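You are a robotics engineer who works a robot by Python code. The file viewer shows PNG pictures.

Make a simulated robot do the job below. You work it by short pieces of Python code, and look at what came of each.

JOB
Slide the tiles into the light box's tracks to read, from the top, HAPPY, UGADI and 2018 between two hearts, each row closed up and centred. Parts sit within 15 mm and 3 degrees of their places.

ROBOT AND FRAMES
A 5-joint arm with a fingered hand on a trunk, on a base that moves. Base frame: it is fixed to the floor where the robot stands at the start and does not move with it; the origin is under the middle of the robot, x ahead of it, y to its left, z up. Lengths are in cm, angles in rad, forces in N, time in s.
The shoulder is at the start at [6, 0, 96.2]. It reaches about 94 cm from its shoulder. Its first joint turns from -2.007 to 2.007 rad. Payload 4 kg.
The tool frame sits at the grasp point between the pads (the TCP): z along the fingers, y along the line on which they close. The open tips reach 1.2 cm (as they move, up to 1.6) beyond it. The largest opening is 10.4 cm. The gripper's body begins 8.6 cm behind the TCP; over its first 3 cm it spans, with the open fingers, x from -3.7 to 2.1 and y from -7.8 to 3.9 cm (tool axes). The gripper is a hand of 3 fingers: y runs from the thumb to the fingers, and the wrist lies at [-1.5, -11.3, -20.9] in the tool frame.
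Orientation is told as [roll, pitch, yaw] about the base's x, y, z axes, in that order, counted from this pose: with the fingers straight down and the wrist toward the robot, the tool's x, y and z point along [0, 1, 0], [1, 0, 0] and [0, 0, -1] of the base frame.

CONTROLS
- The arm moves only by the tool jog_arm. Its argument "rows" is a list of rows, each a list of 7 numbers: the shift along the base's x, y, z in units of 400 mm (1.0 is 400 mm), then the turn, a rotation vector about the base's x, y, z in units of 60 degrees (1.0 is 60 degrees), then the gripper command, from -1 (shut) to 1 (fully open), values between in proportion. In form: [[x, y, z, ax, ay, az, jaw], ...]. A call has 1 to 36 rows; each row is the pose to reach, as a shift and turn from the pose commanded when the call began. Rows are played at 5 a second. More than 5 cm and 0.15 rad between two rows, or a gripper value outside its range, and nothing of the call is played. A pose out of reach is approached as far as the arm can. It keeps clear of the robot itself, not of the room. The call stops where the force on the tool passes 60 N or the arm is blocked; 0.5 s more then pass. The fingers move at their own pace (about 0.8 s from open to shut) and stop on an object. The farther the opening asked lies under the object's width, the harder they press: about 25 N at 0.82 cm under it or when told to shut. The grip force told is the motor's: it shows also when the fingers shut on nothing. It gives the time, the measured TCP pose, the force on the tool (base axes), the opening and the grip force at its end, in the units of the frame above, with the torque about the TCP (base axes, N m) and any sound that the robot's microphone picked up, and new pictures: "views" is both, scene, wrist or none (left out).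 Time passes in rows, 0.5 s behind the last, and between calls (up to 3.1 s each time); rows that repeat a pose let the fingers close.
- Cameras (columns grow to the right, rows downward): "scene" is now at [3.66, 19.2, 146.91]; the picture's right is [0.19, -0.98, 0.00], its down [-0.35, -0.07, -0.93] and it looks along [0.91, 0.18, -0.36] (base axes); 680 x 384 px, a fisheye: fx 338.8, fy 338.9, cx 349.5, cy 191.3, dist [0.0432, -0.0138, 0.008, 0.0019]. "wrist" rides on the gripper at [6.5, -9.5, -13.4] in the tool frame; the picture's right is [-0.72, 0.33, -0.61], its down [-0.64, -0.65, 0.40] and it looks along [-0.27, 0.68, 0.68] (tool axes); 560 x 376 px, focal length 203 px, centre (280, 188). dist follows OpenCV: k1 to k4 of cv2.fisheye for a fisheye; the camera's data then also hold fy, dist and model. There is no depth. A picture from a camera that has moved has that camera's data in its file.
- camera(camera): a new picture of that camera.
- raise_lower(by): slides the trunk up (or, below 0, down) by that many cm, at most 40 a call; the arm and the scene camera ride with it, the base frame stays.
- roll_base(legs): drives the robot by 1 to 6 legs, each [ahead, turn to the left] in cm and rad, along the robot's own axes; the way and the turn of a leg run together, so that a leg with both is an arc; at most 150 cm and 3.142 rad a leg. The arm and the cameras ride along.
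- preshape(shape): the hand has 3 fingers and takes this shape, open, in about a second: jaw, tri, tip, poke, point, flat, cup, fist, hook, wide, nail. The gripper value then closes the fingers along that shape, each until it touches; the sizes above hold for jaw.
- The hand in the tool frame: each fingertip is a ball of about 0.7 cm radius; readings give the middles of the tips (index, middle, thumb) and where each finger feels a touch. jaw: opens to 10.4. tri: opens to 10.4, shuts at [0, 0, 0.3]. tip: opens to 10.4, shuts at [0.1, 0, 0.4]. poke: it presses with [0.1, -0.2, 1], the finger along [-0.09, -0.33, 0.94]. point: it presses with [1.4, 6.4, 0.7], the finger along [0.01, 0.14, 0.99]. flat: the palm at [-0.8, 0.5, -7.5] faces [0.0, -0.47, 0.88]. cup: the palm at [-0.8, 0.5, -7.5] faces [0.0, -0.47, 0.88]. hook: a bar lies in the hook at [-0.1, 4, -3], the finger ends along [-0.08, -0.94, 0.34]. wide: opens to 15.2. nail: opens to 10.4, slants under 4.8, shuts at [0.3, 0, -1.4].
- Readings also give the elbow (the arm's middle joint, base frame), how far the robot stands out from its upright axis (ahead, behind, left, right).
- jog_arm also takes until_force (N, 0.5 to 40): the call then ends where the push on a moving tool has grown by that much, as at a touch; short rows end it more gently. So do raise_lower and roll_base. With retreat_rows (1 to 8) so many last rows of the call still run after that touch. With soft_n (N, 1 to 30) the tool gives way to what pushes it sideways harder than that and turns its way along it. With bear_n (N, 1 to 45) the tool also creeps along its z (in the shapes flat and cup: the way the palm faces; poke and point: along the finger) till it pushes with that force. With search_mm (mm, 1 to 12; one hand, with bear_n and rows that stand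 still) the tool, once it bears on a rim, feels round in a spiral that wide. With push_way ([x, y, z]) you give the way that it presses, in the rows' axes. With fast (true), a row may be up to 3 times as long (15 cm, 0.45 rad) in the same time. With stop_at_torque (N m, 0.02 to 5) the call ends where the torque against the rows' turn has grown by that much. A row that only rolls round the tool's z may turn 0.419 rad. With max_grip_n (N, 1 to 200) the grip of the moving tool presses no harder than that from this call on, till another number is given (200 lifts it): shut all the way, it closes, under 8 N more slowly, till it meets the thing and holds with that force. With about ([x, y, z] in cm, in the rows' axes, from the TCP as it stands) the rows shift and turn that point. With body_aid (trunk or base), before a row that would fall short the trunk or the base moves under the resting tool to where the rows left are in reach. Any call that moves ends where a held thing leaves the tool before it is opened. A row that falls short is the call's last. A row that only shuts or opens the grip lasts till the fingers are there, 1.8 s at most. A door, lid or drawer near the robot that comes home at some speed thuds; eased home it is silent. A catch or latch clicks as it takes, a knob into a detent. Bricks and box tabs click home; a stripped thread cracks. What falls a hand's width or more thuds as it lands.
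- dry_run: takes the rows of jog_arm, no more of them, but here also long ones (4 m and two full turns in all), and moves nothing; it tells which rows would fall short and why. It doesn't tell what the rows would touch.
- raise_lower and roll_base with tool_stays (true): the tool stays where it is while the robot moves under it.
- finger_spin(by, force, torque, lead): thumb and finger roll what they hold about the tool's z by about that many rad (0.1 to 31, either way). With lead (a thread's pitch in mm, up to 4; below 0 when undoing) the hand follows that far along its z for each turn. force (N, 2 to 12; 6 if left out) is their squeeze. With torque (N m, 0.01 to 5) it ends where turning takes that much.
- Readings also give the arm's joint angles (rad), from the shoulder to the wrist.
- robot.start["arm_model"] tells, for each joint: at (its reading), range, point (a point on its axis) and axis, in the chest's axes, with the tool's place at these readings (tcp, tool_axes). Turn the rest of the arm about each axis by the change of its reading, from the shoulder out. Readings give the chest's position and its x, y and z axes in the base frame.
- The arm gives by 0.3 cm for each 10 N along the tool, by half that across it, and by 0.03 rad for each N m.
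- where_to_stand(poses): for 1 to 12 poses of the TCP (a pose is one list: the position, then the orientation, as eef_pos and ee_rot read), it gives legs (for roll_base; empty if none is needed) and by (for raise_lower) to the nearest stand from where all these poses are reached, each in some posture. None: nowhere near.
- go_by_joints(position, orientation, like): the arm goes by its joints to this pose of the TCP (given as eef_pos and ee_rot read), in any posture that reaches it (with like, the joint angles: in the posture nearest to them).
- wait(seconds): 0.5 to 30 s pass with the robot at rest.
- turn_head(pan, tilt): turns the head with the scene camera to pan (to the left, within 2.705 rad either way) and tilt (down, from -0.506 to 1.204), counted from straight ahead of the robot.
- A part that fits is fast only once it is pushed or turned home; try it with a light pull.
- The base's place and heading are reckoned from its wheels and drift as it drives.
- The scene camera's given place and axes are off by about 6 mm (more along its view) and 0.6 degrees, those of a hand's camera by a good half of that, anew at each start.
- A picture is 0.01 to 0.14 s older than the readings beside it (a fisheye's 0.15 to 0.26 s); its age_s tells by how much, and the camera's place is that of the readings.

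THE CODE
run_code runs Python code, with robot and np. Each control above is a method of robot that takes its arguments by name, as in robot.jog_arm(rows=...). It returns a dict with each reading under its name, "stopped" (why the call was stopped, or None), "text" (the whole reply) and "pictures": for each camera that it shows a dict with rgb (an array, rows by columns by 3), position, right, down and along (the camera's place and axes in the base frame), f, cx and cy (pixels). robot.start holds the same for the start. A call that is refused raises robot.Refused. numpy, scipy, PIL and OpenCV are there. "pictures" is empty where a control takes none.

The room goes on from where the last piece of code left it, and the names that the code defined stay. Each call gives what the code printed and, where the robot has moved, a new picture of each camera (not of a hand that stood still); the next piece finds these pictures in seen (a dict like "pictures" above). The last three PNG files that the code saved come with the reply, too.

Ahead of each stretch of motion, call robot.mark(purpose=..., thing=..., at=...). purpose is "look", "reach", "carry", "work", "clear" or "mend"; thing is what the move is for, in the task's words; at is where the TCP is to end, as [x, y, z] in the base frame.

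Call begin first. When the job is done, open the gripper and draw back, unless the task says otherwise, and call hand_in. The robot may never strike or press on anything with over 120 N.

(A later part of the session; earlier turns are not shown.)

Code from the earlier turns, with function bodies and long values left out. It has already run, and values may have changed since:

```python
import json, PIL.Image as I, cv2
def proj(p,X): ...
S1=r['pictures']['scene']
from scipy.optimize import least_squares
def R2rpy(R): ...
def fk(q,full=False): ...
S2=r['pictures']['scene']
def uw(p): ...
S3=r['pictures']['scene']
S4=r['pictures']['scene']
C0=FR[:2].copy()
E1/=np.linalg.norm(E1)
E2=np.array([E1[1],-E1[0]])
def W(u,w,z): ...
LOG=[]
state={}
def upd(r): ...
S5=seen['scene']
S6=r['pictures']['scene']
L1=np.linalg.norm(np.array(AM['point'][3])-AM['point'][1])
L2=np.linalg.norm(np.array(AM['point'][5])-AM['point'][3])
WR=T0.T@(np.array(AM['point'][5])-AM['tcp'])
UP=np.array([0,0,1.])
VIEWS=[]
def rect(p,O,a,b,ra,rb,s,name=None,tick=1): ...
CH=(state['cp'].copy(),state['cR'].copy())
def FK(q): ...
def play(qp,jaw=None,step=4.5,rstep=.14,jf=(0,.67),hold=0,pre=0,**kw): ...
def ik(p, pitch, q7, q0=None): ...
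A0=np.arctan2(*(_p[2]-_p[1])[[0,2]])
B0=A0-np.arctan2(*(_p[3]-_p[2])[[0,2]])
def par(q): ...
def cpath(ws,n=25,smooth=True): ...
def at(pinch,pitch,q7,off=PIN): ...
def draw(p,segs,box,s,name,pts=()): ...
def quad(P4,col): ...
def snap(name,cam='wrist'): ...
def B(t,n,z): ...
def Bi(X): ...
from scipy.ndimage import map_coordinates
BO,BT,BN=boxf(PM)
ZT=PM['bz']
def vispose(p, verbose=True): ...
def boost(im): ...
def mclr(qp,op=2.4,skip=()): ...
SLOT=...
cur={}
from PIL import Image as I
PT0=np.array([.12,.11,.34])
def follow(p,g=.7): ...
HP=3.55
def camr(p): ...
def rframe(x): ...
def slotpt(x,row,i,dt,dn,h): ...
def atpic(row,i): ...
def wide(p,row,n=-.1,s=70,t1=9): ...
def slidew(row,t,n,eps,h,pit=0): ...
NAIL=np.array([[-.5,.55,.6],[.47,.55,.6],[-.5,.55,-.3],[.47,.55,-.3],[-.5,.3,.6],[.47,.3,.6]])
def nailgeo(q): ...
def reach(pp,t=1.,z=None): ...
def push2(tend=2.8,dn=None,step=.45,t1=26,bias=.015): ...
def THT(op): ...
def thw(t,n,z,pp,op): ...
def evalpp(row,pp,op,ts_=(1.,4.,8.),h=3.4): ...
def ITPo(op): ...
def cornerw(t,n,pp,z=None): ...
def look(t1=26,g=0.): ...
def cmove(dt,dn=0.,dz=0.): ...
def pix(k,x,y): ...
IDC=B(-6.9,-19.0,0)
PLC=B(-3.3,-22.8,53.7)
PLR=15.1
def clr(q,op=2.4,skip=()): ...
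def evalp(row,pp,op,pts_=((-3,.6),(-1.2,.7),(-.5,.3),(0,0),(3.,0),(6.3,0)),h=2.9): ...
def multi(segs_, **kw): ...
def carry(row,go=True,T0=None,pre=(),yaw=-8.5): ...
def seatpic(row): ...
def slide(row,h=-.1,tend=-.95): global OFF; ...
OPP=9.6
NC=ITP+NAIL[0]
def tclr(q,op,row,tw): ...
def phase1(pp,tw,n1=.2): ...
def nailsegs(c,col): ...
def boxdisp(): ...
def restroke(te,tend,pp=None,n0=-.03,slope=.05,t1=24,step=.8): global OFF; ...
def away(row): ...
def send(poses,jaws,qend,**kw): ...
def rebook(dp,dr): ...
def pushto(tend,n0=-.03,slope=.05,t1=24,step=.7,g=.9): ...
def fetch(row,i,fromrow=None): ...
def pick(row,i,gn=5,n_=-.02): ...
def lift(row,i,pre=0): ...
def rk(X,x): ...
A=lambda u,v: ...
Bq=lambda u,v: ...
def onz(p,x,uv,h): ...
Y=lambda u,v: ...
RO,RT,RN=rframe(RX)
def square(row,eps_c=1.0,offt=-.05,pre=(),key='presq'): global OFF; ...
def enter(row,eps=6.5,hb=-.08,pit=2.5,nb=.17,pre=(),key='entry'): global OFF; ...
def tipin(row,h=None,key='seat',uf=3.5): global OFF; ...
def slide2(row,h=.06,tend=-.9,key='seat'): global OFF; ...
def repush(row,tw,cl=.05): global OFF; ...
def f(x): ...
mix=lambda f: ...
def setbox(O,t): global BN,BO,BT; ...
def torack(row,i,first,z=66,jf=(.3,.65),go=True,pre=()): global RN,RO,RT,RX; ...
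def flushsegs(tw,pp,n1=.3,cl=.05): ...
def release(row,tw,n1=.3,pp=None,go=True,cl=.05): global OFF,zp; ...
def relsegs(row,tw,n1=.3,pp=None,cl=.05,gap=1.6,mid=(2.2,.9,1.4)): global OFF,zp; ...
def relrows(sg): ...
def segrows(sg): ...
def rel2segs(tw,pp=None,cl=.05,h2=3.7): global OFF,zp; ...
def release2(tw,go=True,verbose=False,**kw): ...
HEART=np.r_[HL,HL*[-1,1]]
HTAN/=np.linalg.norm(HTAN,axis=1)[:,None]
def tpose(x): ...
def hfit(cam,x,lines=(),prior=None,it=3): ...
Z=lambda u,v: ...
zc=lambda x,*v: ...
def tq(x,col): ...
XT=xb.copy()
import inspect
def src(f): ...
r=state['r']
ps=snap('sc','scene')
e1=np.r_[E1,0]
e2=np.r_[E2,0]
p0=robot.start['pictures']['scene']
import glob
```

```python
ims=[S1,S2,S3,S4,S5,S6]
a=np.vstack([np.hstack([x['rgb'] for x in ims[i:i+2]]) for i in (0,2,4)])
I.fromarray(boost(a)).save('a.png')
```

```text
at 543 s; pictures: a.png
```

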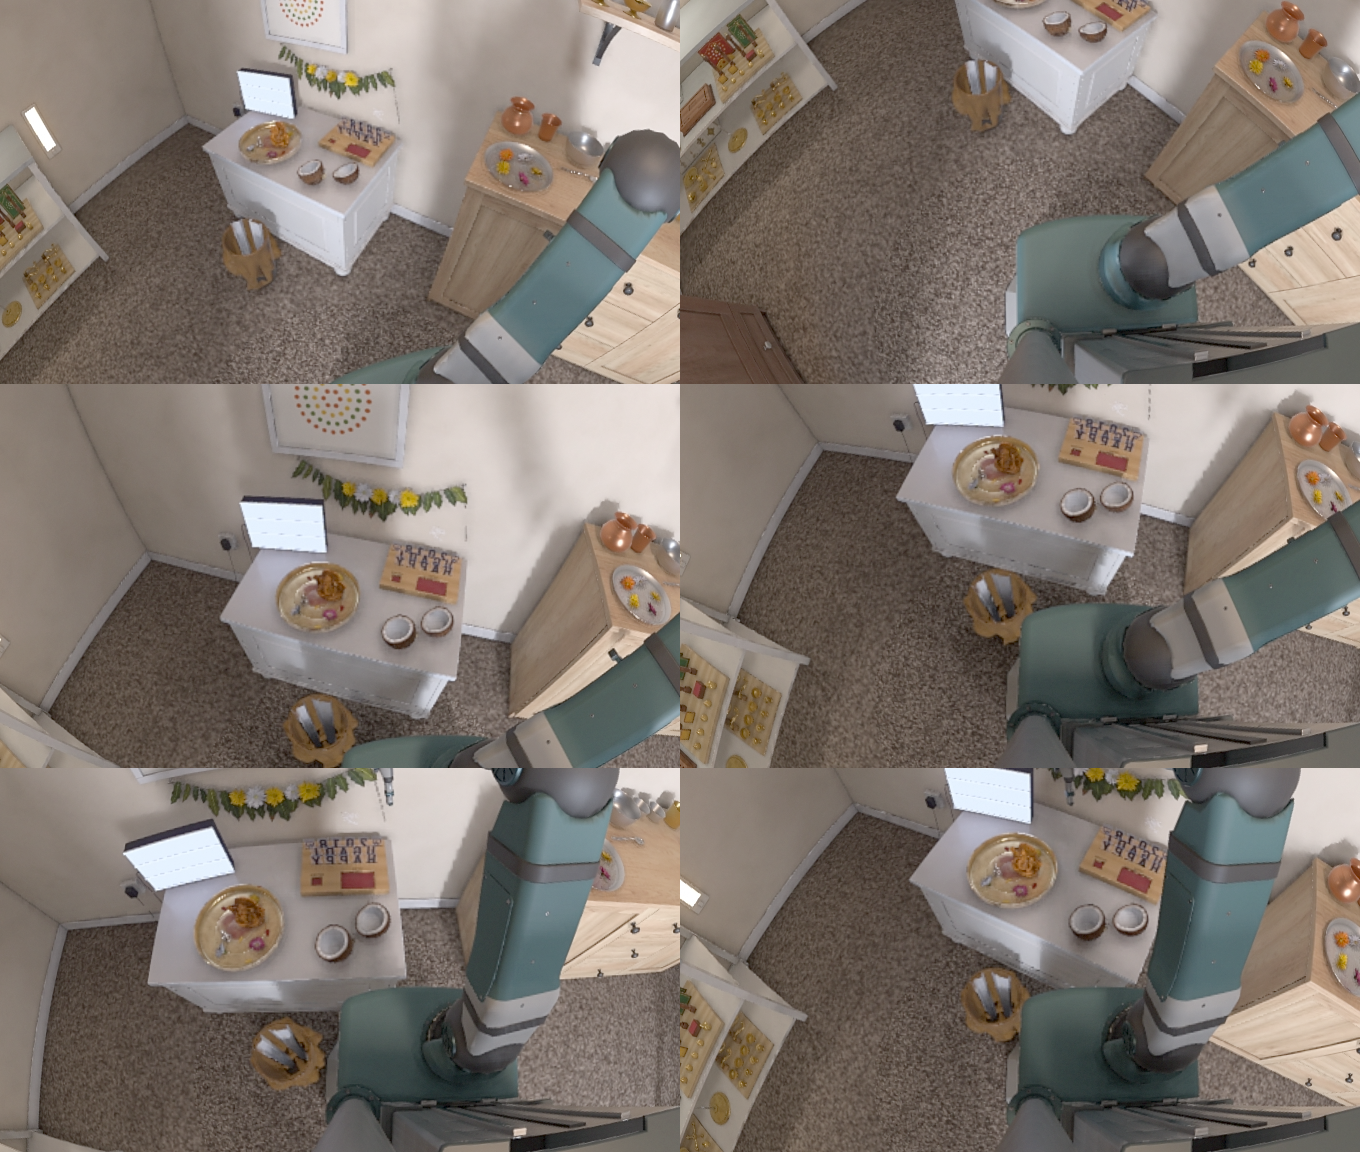

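```python
def cr(p,cx,cy,h=45,s=7):
    im=cv2.resize(p['rgb'][max(cy-h,0):cy+h,cx-h:cx+h],None,fx=s,fy=s,interpolation=cv2.INTER_CUBIC)
    o=np.zeros((2*h*s,2*h*s,3),np.uint8);o[:im.shape[0],:im.shape[1]]=im;return o
out=[]
for z in (15,25,35):
    out.append(np.hstack([rect(p,W(0,0,z),-e1,e2,(-62,-22),(-38,2),8) for p in (S1,S2,S4,S5,S6)]))
I.fromarray(boost(np.vstack(out))).save('a.png')
im=rect(S5,W(0,0,ZT),-e1,e2,(-70,-5),(-10,50),16,'b.png',5)
```

```text
at 543 s; pictures: a.png, b.png
```

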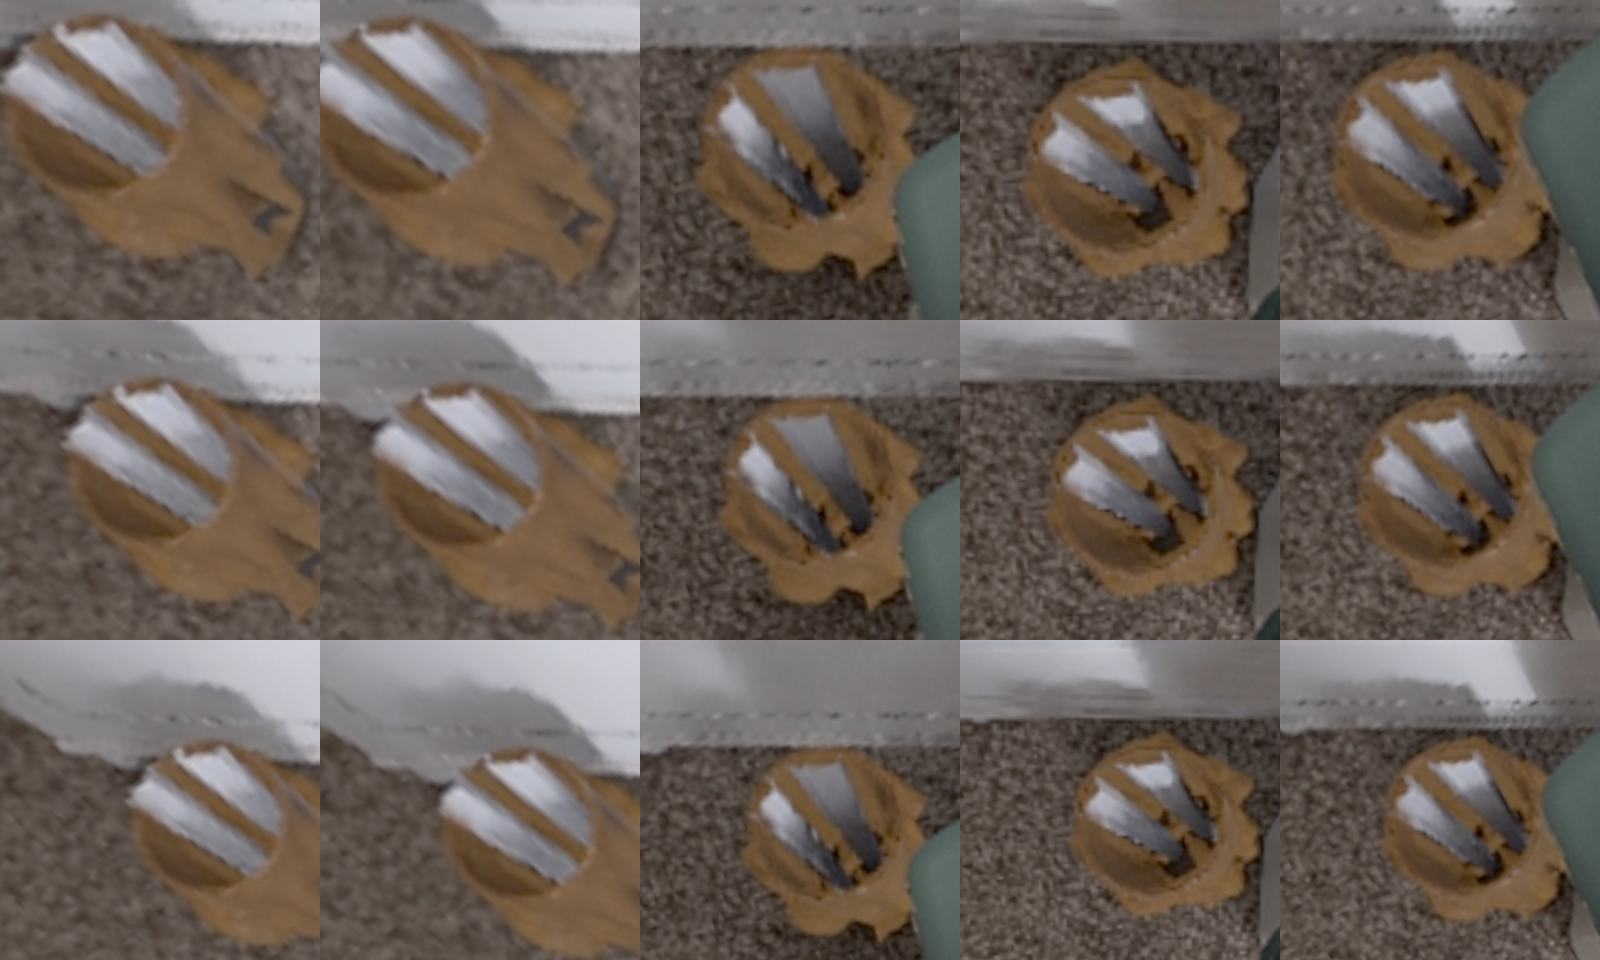

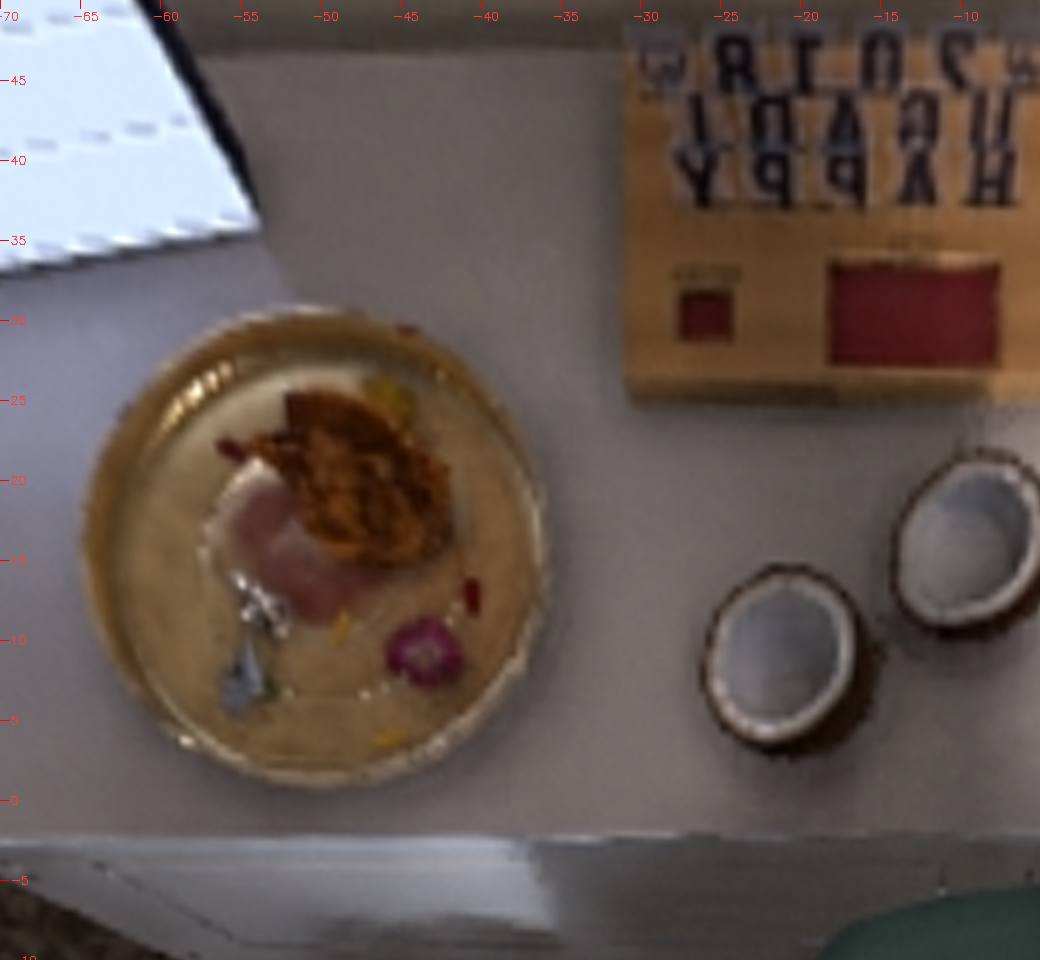

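```python
CH0=(CH[0].copy(),CH[1].copy())
print('shoulder uw',uw(CH[0]+CH[1]@[6,0,0]))
def edgepose(u,w,tilt=0.,dz=0.):
    global CH
    CH=(CH0[0]+dz*UP,CH0[1]);S=2.496-np.pi/2+np.radians(tilt);q,e=ik(W(u,w,ZT+.2),S,0.);P_,R=FK(q);CH=CH0
    return q,e,W(u,w,ZT+.2),R
for u in (33,38,42):
  for tilt in (0,10,20):
    for dz in (10,15,20,23):
        q,e,P_,R=edgepose(u,-4.5,tilt,dz);print(u,tilt,dz,q.round(2),'%.2f'%e)
    q,e,P_,R=edgepose(u,-4.5,tilt,0)
    o=robot.where_to_stand(poses=[[float(x) for x in np.r_[P_,R2rpy(R)]]]);print('   ',o['text'])
```

```text
shoulder uw [  2.21 -27.2 ]
33 0 10 [-0.64  2.01  1.56 -2.65  0.  ] 6.44
33 0 15 [-0.64  2.16  1.33 -2.56  0.  ] 6.44
33 0 20 [-0.64  2.34  1.03 -2.44  0.  ] 6.44
33 0 23 [-0.64  2.47  0.79 -2.34  0.  ] 6.44
    legs: [[0.0, 0.785], [-31.82, 0.0], [0.0, -1.047]]
by: -20.0
33 10 10 [-0.94  1.9   1.7  -2.5   0.  ] 18.50
33 10 15 [-0.94  2.04  1.49 -2.43  0.  ] 18.50
33 10 20 [-0.94  2.19  1.24 -2.34  0.  ] 18.50
33 10 23 [-0.94  2.3   1.06 -2.26  0.  ] 18.50
    legs: None
by: None
33 20 10 [-1.09  1.76  1.82 -2.3   0.  ] 25.68
33 20 15 [-1.09  1.9   1.63 -2.25  0.  ] 25.68
33 20 20 [-1.09  2.05  1.41 -2.18  0.  ] 25.68
33 20 23 [-1.09  2.14  1.26 -2.12  0.  ] 25.68
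    legs: None
by: None
38 0 10 [-0.58  1.98  1.5  -2.55  0.  ] 1.24
38 0 15 [-0.58  2.14  1.26 -2.47  0.  ] 1.24
38 0 20 [-0.58  2.33  0.94 -2.34  0.  ] 1.24
38 0 23 [-0.58  2.48  0.66 -2.22  0.  ] 1.24
    legs: [[0.0, 0.588], [-27.04, 0.0], [0.0, -0.588]]
by: -20.0
38 10 10 [-0.65  1.88  1.69 -2.47  0.  ] 4.21
38 10 15 [-0.65  2.03  1.47 -2.4   0.  ] 4.20
38 10 20 [-0.65  2.19  1.22 -2.31  0.  ] 4.20
38 10 23 [-0.65  2.3   1.04 -2.23  0.  ] 4.20
    legs: [[0.0, 0.785], [-21.21, 0.0], [0.0, -1.047]]
by: 0.0
38 20 10 [-0.74  1.78  1.85 -2.35  0.  ] 8.33
38 20 15 [-0.74  1.92  1.66 -2.3   0.  ] 8.33
38 20 20 [-0.74  2.06  1.44 -2.23  0.  ] 8.33
38 20 23 [-0.74  2.15  1.29 -2.17  0.  ] 8.33
    legs: [[0.0, 1.107], [-16.77, 0.0], [0.0, -1.63]]
by: 0.0
42 0 10 [-0.6   1.96  1.43 -2.47  0.  ] 0.38
42 0 15 [-0.6   2.12  1.18 -2.38  0.  ] 0.38
42 0 20 [-0.6   2.33  0.84 -2.24  0.  ] 0.38
42 0 23 [-0.6   2.54  0.47 -2.08  0.  ] 0.38
    legs: [[0.0, 0.588], [-27.04, 0.0], [0.0, -0.588]]
by: -20.0
42 10 10 [-0.62  1.86  1.63 -2.38  0.  ] 1.20
42 10 15 [-0.62  2.01  1.41 -2.32  0.  ] 1.20
42 10 20 [-0.62  2.17  1.15 -2.22  0.  ] 1.20
42 10 23 [-0.62  2.29  0.95 -2.14  0.  ] 1.20
    legs: [[0.0, 0.785], [-10.61, 0.0], [0.0, -0.785]]
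by: -30.0
42 20 10 [-0.65  1.75  1.8  -2.27  0.  ] 2.34
42 20 15 [-0.65  1.89  1.61 -2.22  0.  ] 2.34
42 20 20 [-0.65  2.04  1.38 -2.15  0.  ] 2.34
42 20 23 [-0.65  2.14  1.23 -2.1   0.  ] 2.34
    legs: [[0.0, 0.785], [-10.61, 0.0], [0.0, -1.047]]
by: 0.0
at 543 s; pictures: scene, wrist
```

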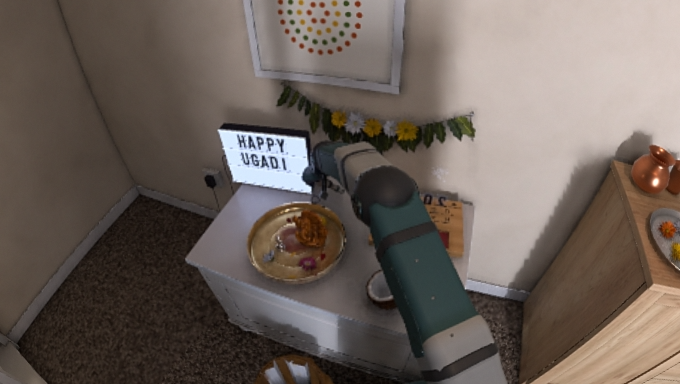

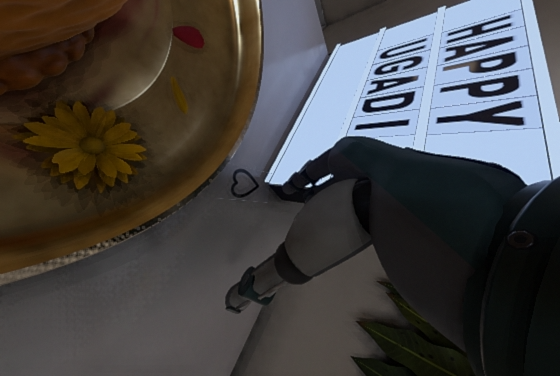

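```python
def ik(p,pitch,q7,q0=None):
    # closed form: the TCP keeps a fixed offset from the arm's plane
    pl=CH[1].T@(np.array(p)-CH[0]);pt,R,pts_=fk([0,1,1,pitch-2,q7],True);o=pt-pts_[3]
    q1=-(np.arctan2(pl[1],pl[0]-6)-np.arcsin(np.clip((o[1]+pts_[3][1])/np.hypot(pl[1],pl[0]-6),-1,1)))
    pt,R,pts_=fk([q1,1,1,pitch-2,q7],True);wr=pl+(pts_[3]-pt)
    d=np.hypot(wr[0]-6,wr[1]);h=wr[2]-.01;D=np.hypot(d,h);c_=(D*D-L1*L1-L2*L2)/(2*L1*L2)
    b=np.arccos(np.clip(c_,-1,1));a=np.arctan2(d,h)-np.arctan2(L2*np.sin(b),L1+L2*np.cos(b))
    q2=a-A0;q4=b+B0
    q=np.array([q1,q2,q4,pitch-q2-q4,q7])
    return q,np.linalg.norm(FK(q)[0]-p)
w0=par(state['qc']);print(ik(w0[:3],*w0[3:]),state['qc'],edgepose(33,-4.5,0,10)[:2])
FT=np.array([-.25,10.5,-2.])
wH=at(W(47.5,31,ZT+9),2.85,-.2,FT)
ws=[cmove(-.8,-.9,1.6),np.r_[(w0[:3]+wH[:3])/2+2.2*UP+1.0*e2-1.5*e1,2.66,-.6],wH]
qp=cpath(ws)
for q in qp[::8]: print(np.round(np.r_[uw(FK(q)[0]),FK(q)[0][2]],1),clr(q,9.6))
print(uw(wH),wH,qp[-1])
```

```text
(array([-0.26,  1.12,  1.  ,  0.41, -0.92]), np.float64(0.0095078106441534)) [-0.26  1.12  1.    0.41 -0.92] (array([-0.47,  2.01,  1.57, -2.66,  0.  ]), np.float64(0.005919189656322359))
[48.1 32.7 56.6] {'box': (0.9, 'i1'), 'wall': (10.6, 'mid'), 'idol': (2.2, 'cam'), 'plate': (5.1, 'i1'), 'table': (4.9, 'i1'), 'coco': (19.5, 'cam')}
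[47.8 32.4 57.2] {'box': (1.3, 'i1'), 'wall': (10.6, 'mid'), 'idol': (2.8, 'cam'), 'plate': (5.1, 'i1'), 'table': (5.4, 'i1'), 'coco': (19.4, 'cam')}
[47.6 32.1 57.8] {'box': (1.4, 'i1'), 'wall': (10.6, 'mid'), 'idol': (3.4, 'cam'), 'plate': (5.1, 'i1'), 'table': (6.0, 'i1'), 'coco': (19.3, 'cam')}
[47.3 31.9 58.2] {'box': (1.7, 'i1'), 'wall': (10.8, 'mid'), 'idol': (3.8, 'cam'), 'plate': (5.2, 'i1'), 'table': (6.4, 'i1'), 'coco': (19.2, 'cam')}
[45.9 30.9 59.5] {'box': (3.1, 'i1'), 'wall': (11.0, 'mid'), 'idol': (5.4, 't3'), 'plate': (5.8, 'i1'), 'table': (7.8, 'i1'), 'coco': (19.1, 'cam')}
[44.3 30.2 60.7] {'box': (4.7, 'i2'), 'wall': (10.8, 'mid'), 'idol': (6.6, 't3'), 'plate': (6.7, 'i1'), 'table': (8.9, 'i1'), 'coco': (20.1, 'cam')}
[42.9 29.4 61.2] {'box': (5.9, 'i2'), 'wall': (10.7, 'mid'), 'idol': (7.2, 't2'), 'plate': (7.2, 'i1'), 'table': (9.5, 'i1'), 'coco': (20.4, 'thumb')}
[41.7 28.  61.4] {'box': (7.4, 'i2'), 'wall': (11.3, 'mid'), 'idol': (7.0, 't2'), 'plate': (7.0, 'i1'), 'table': (9.6, 'i1'), 'coco': (18.4, 'thumb')}
[40.7 26.3 61.5] {'box': (9.0, 'i2'), 'wall': (12.1, 'palm'), 'idol': (6.6, 'i1'), 'plate': (6.7, 'i1'), 'table': (9.5, 'i1'), 'coco': (16.6, 'thumb')}
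[40.2 24.4 61.6] {'box': (10.1, 'palm'), 'wall': (12.9, 'palm'), 'idol': (5.3, 'i1'), 'plate': (6.3, 'i1'), 'table': (9.3, 'i1'), 'coco': (15.0, 'thumb')}
[40.04 23.56] [124.05   9.28  61.59   2.85  -0.2 ] [-0.2   0.85  1.27  0.72 -0.2 ]
at 543 s; pictures: none, as the robot has not moved
```

```python
wH=at(W(47,31.5,ZT+9),2.85,-.2,FT)
qp=cpath([cmove(-.8,-.9,1.6),np.r_[W(43,29,61.3),2.68,-.55],wH]);print(mclr(qp,9.6))
robot.mark(purpose='mend',thing='fallen heart tile: set two fingertips on it',at=[float(x) for x in at(W(51.4,31.4,ZT+1.1),2.95,0,FT)[:3]])
r=play(qp,jaw=1.,step=3.5,max_grip_n=5)
r=upd(robot.preshape(shape='flat'));state['jaw']=1.
print(r['text'])
```

```text
{'box': (0.9, 'i1'), 'wall': (10.5, 'mid'), 'idol': (2.2, 'cam'), 'plate': (5.0, 'i1'), 'table': (4.9, 'i1'), 'coco': (14.7, 'thumb')}
9 rows t 545.2 | err [ 0.05 -0.02 -0.09] [-1.  1.  5.] F [1.3, 0.8, -0.2] T [-0.01, 0.01, -0.04] op 9.62 grip 0.1 chest 81.25 []
time: 546.1
eef_pos: [124.14, 8.65, 61.48]
ee_rot: [-0.062, 0.36, 0.028]
force: [0.5, 0.0, -0.7]
torque: [0.03, 0.04, 0.04]
opening: 0.02
finger_force: 0.1
shape: flat
fingertips: [[1.09, 9.54, -2.26], [-1.12, 10.25, -1.57], [5.01, 5.17, -4.47]]
joint angles: [-0.195, 0.86, 0.0, 1.26, 0.0, 0.731, -0.208]
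elbow: [88.91, 13.24, 100.6]
trunk travel left (down, up): [-32.6, 66.4]
robot x, y, heading: [55.93, 19.5, -0.345]
stands out: [79.1, 28.6, 32.6, 32.6]
chest position: [55.62, 19.39, 81.25]
chest axes: [[0.9411, -0.338, -0.0001], [0.338, 0.9411, -0.0001], [0.0001, 0.0001, 1.0]]
head pan, tilt: [-0.101, 0.75]
stops so far: 1
at 546 s; pictures: scene, wrist
```

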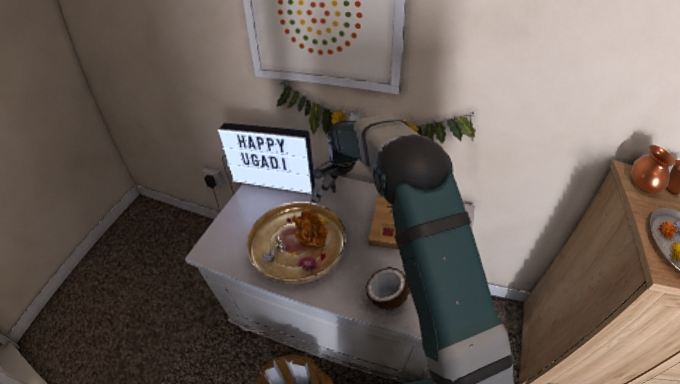

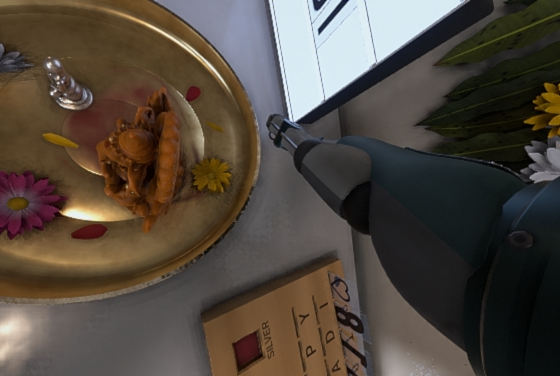

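```python
p=snap('flat');cam=camr(p);tips=p['tips'];FT=tips[1].copy()
F_=tpose(XT);Q=[B(*F_(*v)) for v in ((1.73,0),(1.73,6.7),(-1.73,6.7),(-1.73,0))]
P_,R=p['tp'],p['tR'];g=R.T@-UP
dn=np.r_[np.sin(np.radians(33))*E1+np.cos(np.radians(33))*E2,0];lf=np.cross(UP,dn);c=P_+R@FT-.7*UP+.75*dn
Q2=[c+a*lf+b*dn for a,b in ((1.73,-3.35),(1.73,3.35),(-1.73,3.35),(-1.73,-3.35))]
im=draw(cam,quad(Q,(0,255,0))+quad(Q2,(255,255,0)),(200,70,380,260),5,None,[(P_+R@t,(255,0,0)) for t in tips])
I.fromarray(boost(im)).save('a.png')
ps=snap('sc','scene');I.fromarray(boost(draw(ps,[],(270,140,390,260),8,None))).save('b.png')
print([np.round(uw(x),1) for x in Q])
```

```text
[array([51.6, 28.4]), array([55.2, 34. ]), array([52.3, 35.9]), array([48.7, 30.3])]
at 546 s; pictures: a.png, b.png
```

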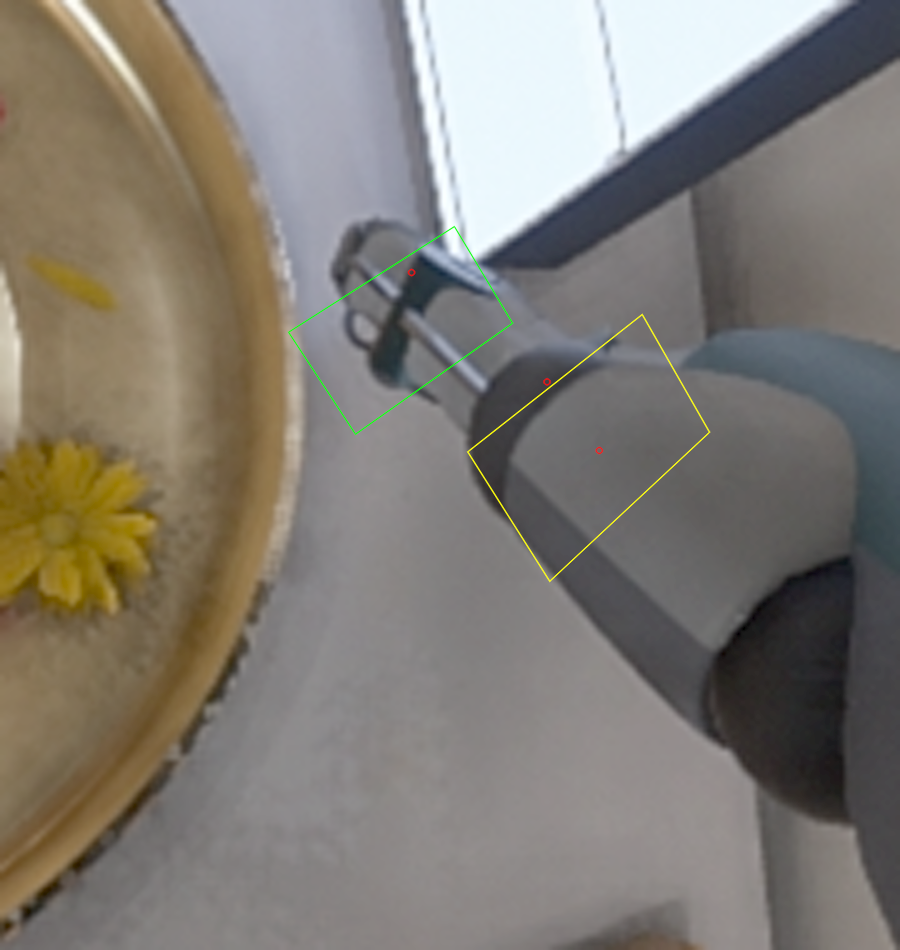

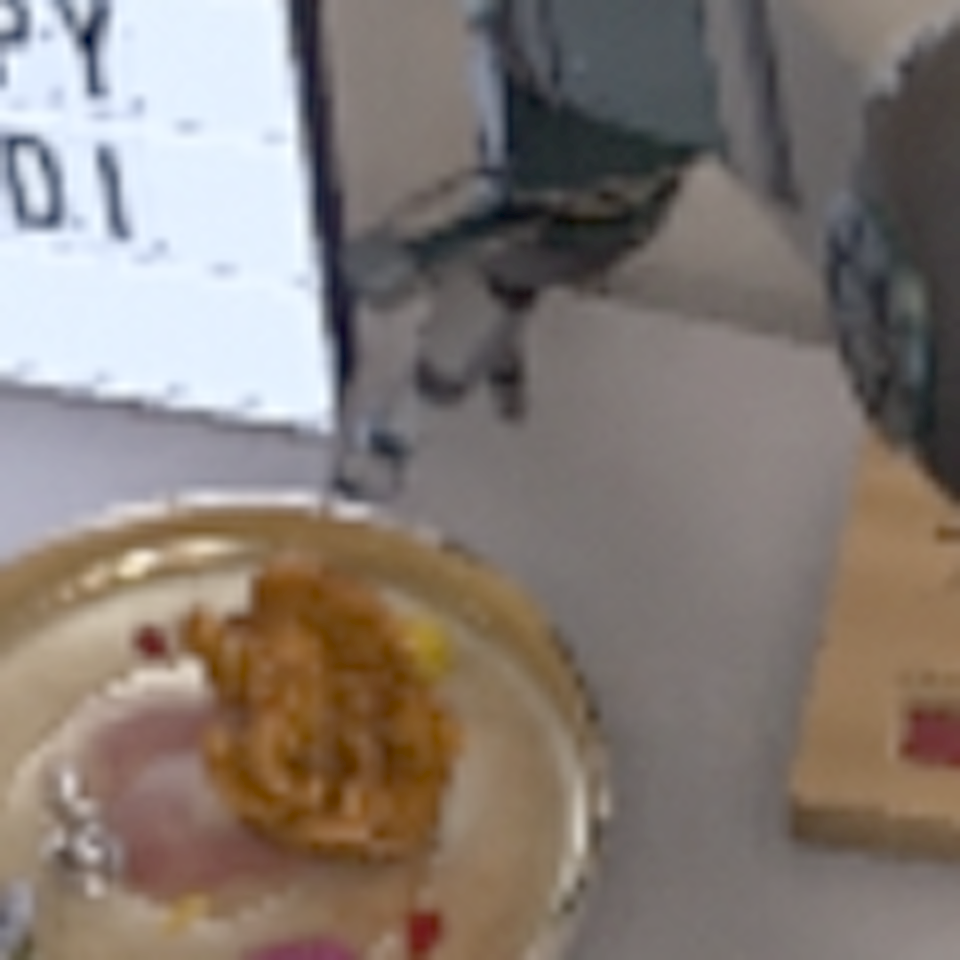

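```python
def fl(u,w,z,S,q7):return at(W(u,w,z),S,q7,FT)
def flatclr(q):
    P_,R=FK(q);out={}
    sp=dict(idx=((1.09,9.54,-2.26),.75),idx2=((1.0,6.5,-3.9),.95),mid2=((-1.1,7.2,-3.3),.95),kn=((0,3,-6),2.3),th=((5.2,4.5,-4.2),1.1),th2=((3.6,0,-6.5),1.6),th3=((1,-3,-9),2.6),cam=((6.5,-9.5,-13.4),2.4),palm=((-.6,.5,-10),3.3))
    for nm,(c_,r_) in sp.items():
        X=P_+R@np.array(c_);z=X[2];ri=np.hypot(*(X-IDC)[:2]);t,n,_=Bi(X);u_,w_=uw(X);d=X-RO;rt,rn=d@RT,d@RN
        for k,v in dict(idol=min(np.hypot(max(ri-5.2,0),max(z-58.8,0)),np.hypot(max(ri-3.6,0),max(z-62.7,0))),plate=np.hypot(max(np.hypot(*(X-PLC)[:2])-14.4,0),max(z-53.8,0)),box=np.linalg.norm(np.maximum(np.abs([t-15,n-1.8,z-61.9])-[15,2.1,11.1],0)),rack=np.linalg.norm(np.maximum(np.abs([rt-13.45,rn-10,z-52])-[13.45,10,1.6],0)),coco=np.hypot(max(np.hypot(u_-20.5,w_-6)-5.5,0),max(z-58,0))).items():
            if k not in out or v-r_<out[k][0]:out[k]=(round(float(v-r_),1),nm)
    return out
def mflat(qp):
    cs=[flatclr(q) for q in qp[::2]];return {k:min(c[k] for c in cs) for k in cs[0]}
X0=B(*F_(.1,3.2));u0,w0_=uw(X0);z0=X0[2]+.05+.7;print(u0,w0_,z0)
qp=cpath([fl(u0-.6,w0_-.1,z0+2.5,2.93,-.12),fl(u0,w0_,z0+.3,2.95,-.1)]);print(mflat(qp),qp[-1])
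q_keep=state['qc'].copy();state['qc']=qp[-1]
zt=ZT+.1+.7
wsD=[fl(u0-2.0,w0_+.05,zt+.3,2.95,-.1),fl(45,32.2,zt+.3,3.0,-.08),fl(39.5,30,zt+.3,3.05,-.03),fl(35.3,24.5,zt+.3,3.1,.1),fl(33.3,18.5,zt+.3,3.1,.22),fl(32.2,12,zt+.3,3.1,.35),fl(32.6,4,zt+.3,3.1,.47),fl(33,-2,zt+.3,3.1,.55)]
q2=cpath(wsD);print(mflat(q2))
for q in q2[::25]:
    R=FK(q)[1];y=R[:,1];print(q.round(2),'heading %.0f'%np.degrees(np.arctan2(y[:2]@E1,y[:2]@E2)),(R.T@-UP).round(2),flatclr(q))
state['qc']=q_keep
```

```text
51.93202268763198 31.953255538759027 51.96870912224809
{'idol': (1.2, 'th3'), 'plate': (1.6, 'idx2'), 'box': (3.6, 'idx'), 'rack': (14.6, 'mid2'), 'coco': (22.2, 'th3')} [-0.26  1.18  0.84  0.94 -0.1 ]
{'idol': (0.7, 'th2'), 'plate': (0.3, 'idx'), 'box': (3.6, 'idx'), 'rack': (2.3, 'mid2'), 'coco': (3.9, 'kn')}
[-0.26  1.18  0.83  0.94 -0.1 ] heading 44 [0.02 0.44 0.9 ] {'idol': (1.3, 'th3'), 'plate': (1.6, 'idx2'), 'box': (3.6, 'idx'), 'rack': (16.8, 'kn'), 'coco': (25.3, 'th3')}
[-0.24  1.13  0.94  0.88 -0.1 ] heading 43 [0.02 0.44 0.9 ] {'idol': (0.7, 'th2'), 'plate': (1.3, 'idx2'), 'box': (4.3, 'idx'), 'rack': (14.9, 'kn'), 'coco': (23.7, 'th3')}
[-0.19  1.06  1.05  0.88 -0.08] heading 39 [0.01 0.48 0.88] {'idol': (1.4, 'th2'), 'plate': (2.0, 'th'), 'box': (7.7, 'idx'), 'rack': (10.8, 'kn'), 'coco': (21.0, 'th3')}
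[-0.15  0.94  1.28  0.83 -0.03] heading 34 [0.   0.53 0.85] {'idol': (1.2, 'th'), 'plate': (2.2, 'th'), 'box': (13.4, 'idx'), 'rack': (6.3, 'mid2'), 'coco': (16.8, 'th3')}
[-0.15  0.79  1.56  0.75  0.1 ] heading 27 [-0.    0.57  0.82] {'idol': (1.4, 'th'), 'plate': (1.3, 'idx'), 'box': (19.5, 'idx'), 'rack': (3.2, 'mid2'), 'coco': (11.9, 'th3')}
[-0.19  0.66  1.82  0.62  0.22] heading 23 [-0.01  0.57  0.82] {'idol': (3.8, 'th'), 'plate': (0.3, 'idx'), 'box': (24.6, 'idx'), 'rack': (2.8, 'mid2'), 'coco': (7.7, 'kn')}
[-0.26  0.55  2.04  0.51  0.35] heading 20 [-0.01  0.57  0.82] {'idol': (8.1, 'th'), 'plate': (0.9, 'idx'), 'box': (29.9, 'idx'), 'rack': (8.3, 'mid2'), 'coco': (4.2, 'kn')}
[-0.4   0.45  2.23  0.42  0.47] heading 21 [-0.02  0.57  0.82] {'idol': (13.0, 'idx'), 'plate': (3.3, 'idx'), 'box': (36.1, 'idx'), 'rack': (16.2, 'mid2'), 'coco': (5.4, 'kn')}
[-0.53  0.39  2.35  0.36  0.55] heading 24 [-0.02  0.57  0.82] {'idol': (17.7, 'idx'), 'plate': (7.0, 'idx'), 'box': (41.3, 'idx'), 'rack': (22.2, 'mid2'), 'coco': (8.7, 'mid2')}
at 546 s; pictures: none, as the robot has not moved
```

```python
qp=cpath([fl(u0-.8,w0_+.1,z0+2.5,3.03,-.1),fl(u0,w0_,z0+.25,3.05,-.08)]);print(mflat(qp),qp[-1])
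q_keep=state['qc'].copy();state['qc']=qp[-1]
zc_=zt+.2
sg=[dict(hold=3),dict(ws=[fl(u0-1.,w0_+.15,z0+.15,3.05,-.08),fl(u0-2.2,w0_+.45,zc_,3.06,-.08)],step=.3),dict(ws=[fl(44.5,32.6,zc_,3.08,-.06)],step=1.)]
q2,n_=multi(sg,dry=True);print(n_,mflat(q2));state['qc']=q_keep
assert min(v[0] for v in list(mflat(qp).values())+list(mflat(q2).values()))>1.2
r=play(qp,step=2.5);print(r['fingertips'],r.get('touch'))
robot.mark(purpose='mend',thing="fallen heart tile: slide it to the cabinet's front edge",at=[float(x) for x in fl(33,-2.3,zt,3.1,.55)[:3]])
r=multi(sg,bear_n=3.,push_way=[0,0,-1]);print(r['fingertips'],r.get('touch'))
X=state['p']+state['R']@np.array(r['fingertips'][1]);print('middle tip',uw(X),X[2]-ZT)
ps=snap('sc','scene');I.fromarray(boost(draw(ps,[],(280,150,400,270),8,None))).save('b.png')
```

```text
{'idol': (2.2, 'th'), 'plate': (1.9, 'idx2'), 'box': (3.4, 'idx'), 'rack': (14.6, 'mid2'), 'coco': (22.2, 'th3')} [-0.26  1.34  0.48  1.22 -0.08]
18 {'idol': (1.9, 'th2'), 'plate': (1.9, 'idx2'), 'box': (3.4, 'idx'), 'rack': (10.8, 'kn'), 'coco': (22.2, 'th3')}
5 rows t 547.6 | err [-0.07  0.05  0.11] [-2. -2. 11.] F [-0.5, -0.3, -0.3] T [0.02, 0.03, -0.02] op 0.02 grip 0.0 chest 81.25 []
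[[1.13, 9.31, -2.06], [-1.09, 10.58, -1.98], [4.02, 5.64, -4.65]] None
18 rows t 551.7 | err [ 0.04  0.15 -0.54] [ -4. -13.  14.] F [0.1, 0.5, 2.0] T [-0.05, -0.21, 0.07] op 0.02 grip 0.1 chest 81.25 ['touch: [-, [-1.07, 10.87, -1.53], -]']
[[1.13, 9.31, -2.06], [-1.09, 10.58, -1.98], [4.02, 5.64, -4.65]] [None, [-1.07, 10.87, -1.53], None]
middle tip [45.12 32.88] 0.7485127608106055
at 552 s; pictures: scene, wrist, b.png
```

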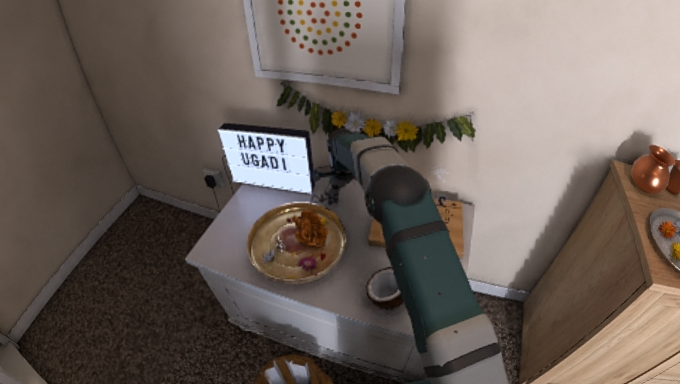

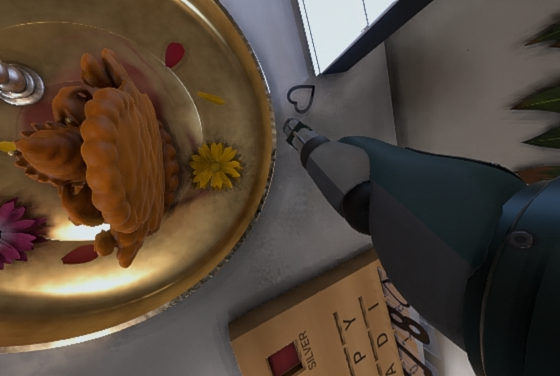

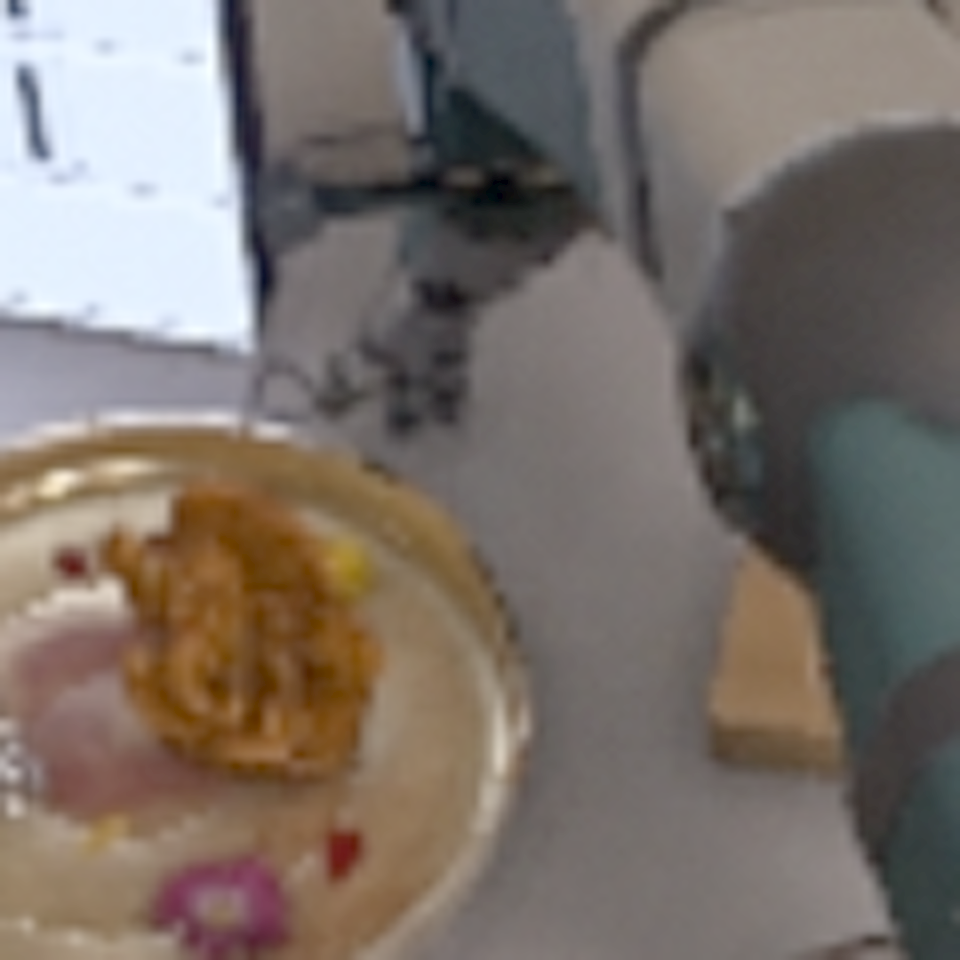

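```python
p=snap('flat2');cam=camr(p)
im=rect(cam,W(0,0,ZT+.05),-e1,e2,(-58,-44),(25,39),60,'a.png',1);I.fromarray(boost(np.array(I.open('a.png')))).save('a.png')
print(XT,len(HEART),np.array(HEART).min(0),np.array(HEART).max(0))
follow(p,0.);print(p['d'])
```

```text
[-1.98 -2.73 51.24  0.49  0.11  0.  ] 36 [-1.27  1.74] [1.27 4.75]
box moved t 0.08 n -0.13 turn 0.16 deg ['rail1', 'rail2', 'back', 'face2', 'bot'] cost 7.1
[ 0.08 -0.13  0.  ]
at 552 s; pictures: a.png
```

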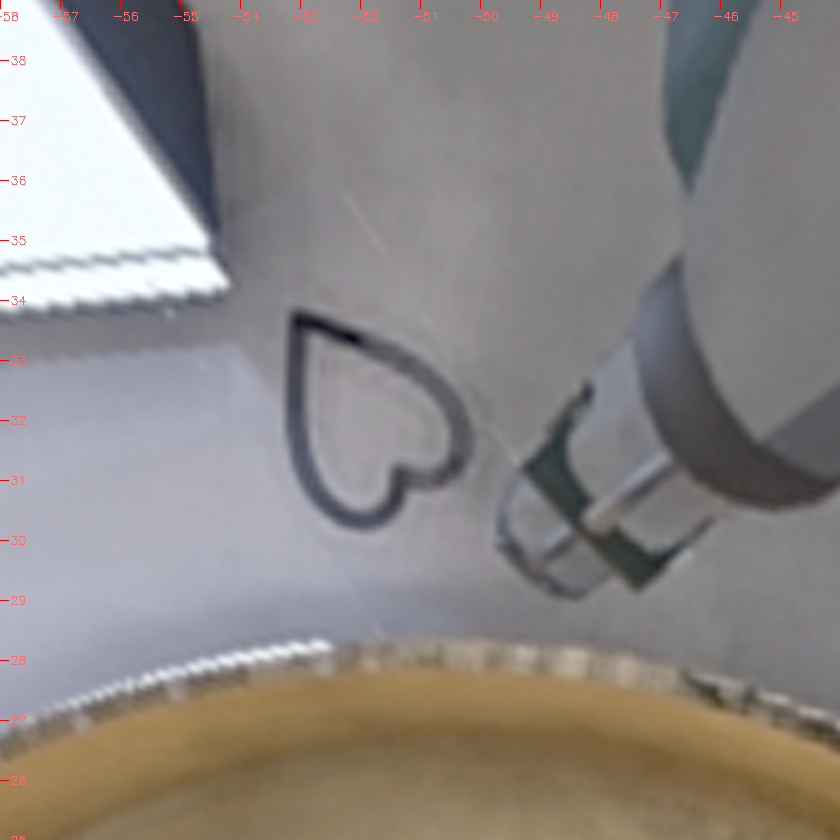

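```python
pa=cur['push'];print(pa['name'],[ (i,v['name']) for i,v in list(enumerate(VIEWS))[-8:]])
vispose(p);cams=[pa['cam'],p['cam']]
def hpts(cam,x,rg=2.5):
    g=cam['rgb'].astype(float).mean(2);PJ=lambda v:proj(cam,B(*v))[0];F_=tpose(x);D=[]
    for h_,t_ in zip(HEART,HTAN):
        u=PJ(F_(*h_));v=PJ(F_(*(h_+.05*t_)))-u;nn=np.array([-v[1],v[0]])/np.linalg.norm(v);s_=np.linspace(-rg,rg,51)
        pr=map_coordinates(g,(u[:,None]+nn[:,None]*s_)[::-1],order=3);w_=np.clip(np.percentile(pr,70)-pr-.35*(np.percentile(pr,70)-pr.min()),0,None)
        if w_.sum()>0 and np.ptp(pr)>6:D.append((h_,u+nn*(w_@s_/w_.sum()),nn))
    return D
x=XT.copy()
for rg in (3.5,2.5,2.2):
    Ds=[hpts(c_,x,rg) for c_ in cams]
    f=lambda x:np.concatenate([[(proj(c_,B(*tpose(x)(*h_)))[0]-u)@nn/.25 for h_,u,nn in D] for c_,D in zip(cams,Ds)])
    o=least_squares(f,x,loss='soft_l1');x=o.x
print(o.cost,x[:3],np.degrees(x[3:]),{k:tpose(x)(*v).round(2).tolist() for k,v in dict(TL=(1.73,0),BL=(1.73,6.7),BR=(-1.73,6.7),TR=(-1.73,0)).items()})
X2=x
ims=[]
for c_ in cams:
    u,v=proj(c_,B(*x[:3]))[0].astype(int);Q=[B(*tpose(x)(*v_)) for v_ in ((1.73,0),(1.73,6.7),(-1.73,6.7),(-1.73,0))]
    ims.append(np.vstack([draw(c_,[],(u-45,v-35,u+45,v+35),7,None),draw(c_,quad(Q,(0,255,0)),(u-45,v-35,u+45,v+35),7,None)]))
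I.fromarray(boost(np.hstack(ims))).save('a.png')
```

```text
push [(170, 'seat'), (171, 'in'), (172, 'push'), (173, 'sc'), (174, 'flat'), (175, 'sc'), (176, 'sc'), (177, 'flat2')]
vision-cmd (t,n,z) [ 0.    0.12 -0.49] rot [ -4. -14.  12.] edges 5 cost 8.3
16.885177196795013 [-2.16 -2.96 51.56] [27.82  4.07  0.6 ] {'TL': [-2.19, -6.73, 51.34], 'BL': [0.93, -0.82, 51.82], 'BR': [-2.13, 0.8, 51.78], 'TR': [-5.25, -5.11, 51.3]}
at 552 s; pictures: a.png
```

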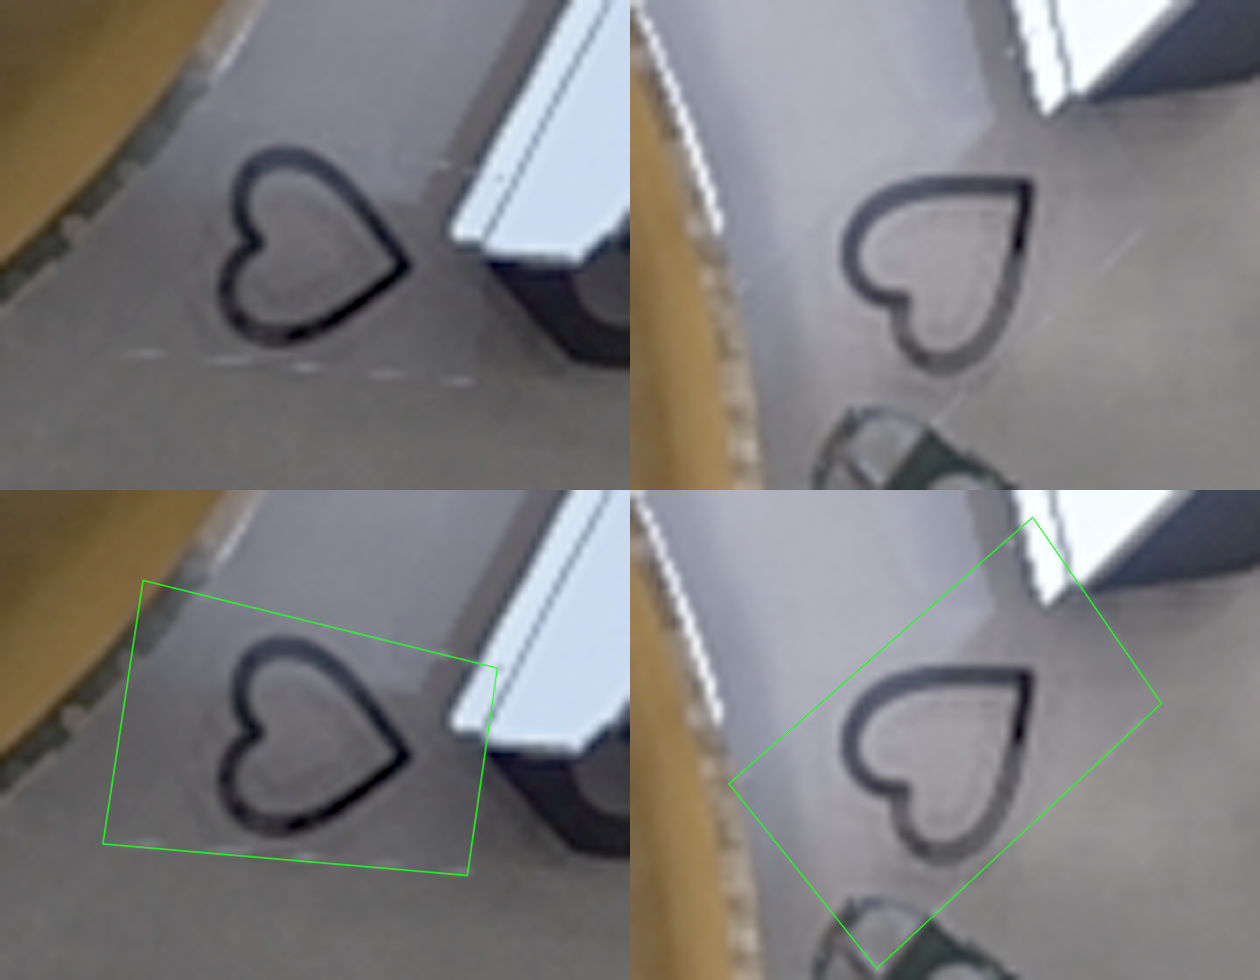

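```python
print([(l['time'],l['force'],l['torque']) for l in LOG[-12:]])
r=robot.wait(seconds=1.0);print(r['text'])
```

```text
[(518.3, [-0.5, 0.0, 0.7], [0.05, 0.02, 0.02]), (520.5, [-0.2, 0.9, -0.7], [0.03, -0.02, -0.01]), (527.4, [-0.7, 0.6, 0.8], [0.01, 0.0, -0.05]), (530.9, [0.2, -0.1, 0.7], [0.03, 0.02, -0.02]), (532.5, [-0.2, 0.9, 0.0], [-0.03, -0.01, 0.0]), (533.9, [0.0, 0.2, 1.8], [0.02, 0.02, -0.01]), (535.5, [-0.3, -0.3, -0.7], [0.01, 0.01, 0.01]), (543.1, [-0.3, -0.3, -0.8], [0.0, -0.01, -0.01]), (545.2, [1.3, 0.8, -0.2], [-0.01, 0.01, -0.04]), (546.1, [0.5, 0.0, -0.7], [0.03, 0.04, 0.04]), (547.6, [-0.5, -0.3, -0.3], [0.02, 0.03, -0.02]), (551.7, [0.1, 0.5, 2.0], [-0.05, -0.21, 0.07])]
time: 552.7
eef_pos: [124.45, 8.46, 55.59]
ee_rot: [-0.008, 0.573, -0.093]
force: [-0.7, 1.0, 2.3]
mean force: [-0.16, 0.74, 2.33]
torque: [-0.05, -0.26, 0.11]
opening: 0.02
finger_force: 0.0
shape: flat
fingertips: [[1.13, 9.31, -2.06], [-1.09, 10.58, -1.98], [4.02, 5.64, -4.65]]
touch: [-, [-1.13, 10.93, -1.52], -]
joint angles: [-0.183, 1.136, 0.0, 0.904, 0.0, 1.026, -0.072]
elbow: [92.97, 12.22, 92.19]
trunk travel left (down, up): [-32.6, 66.4]
robot x, y, heading: [55.93, 19.5, -0.345]
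stands out: [79.4, 28.6, 32.6, 32.6]
chest position: [55.61, 19.4, 81.25]
chest axes: [[0.9411, -0.338, 0.0002], [0.338, 0.9411, -0.0001], [-0.0001, 0.0002, 1.0]]
head pan, tilt: [-0.101, 0.75]
stops so far: 1
at 553 s; pictures: scene, wrist
```

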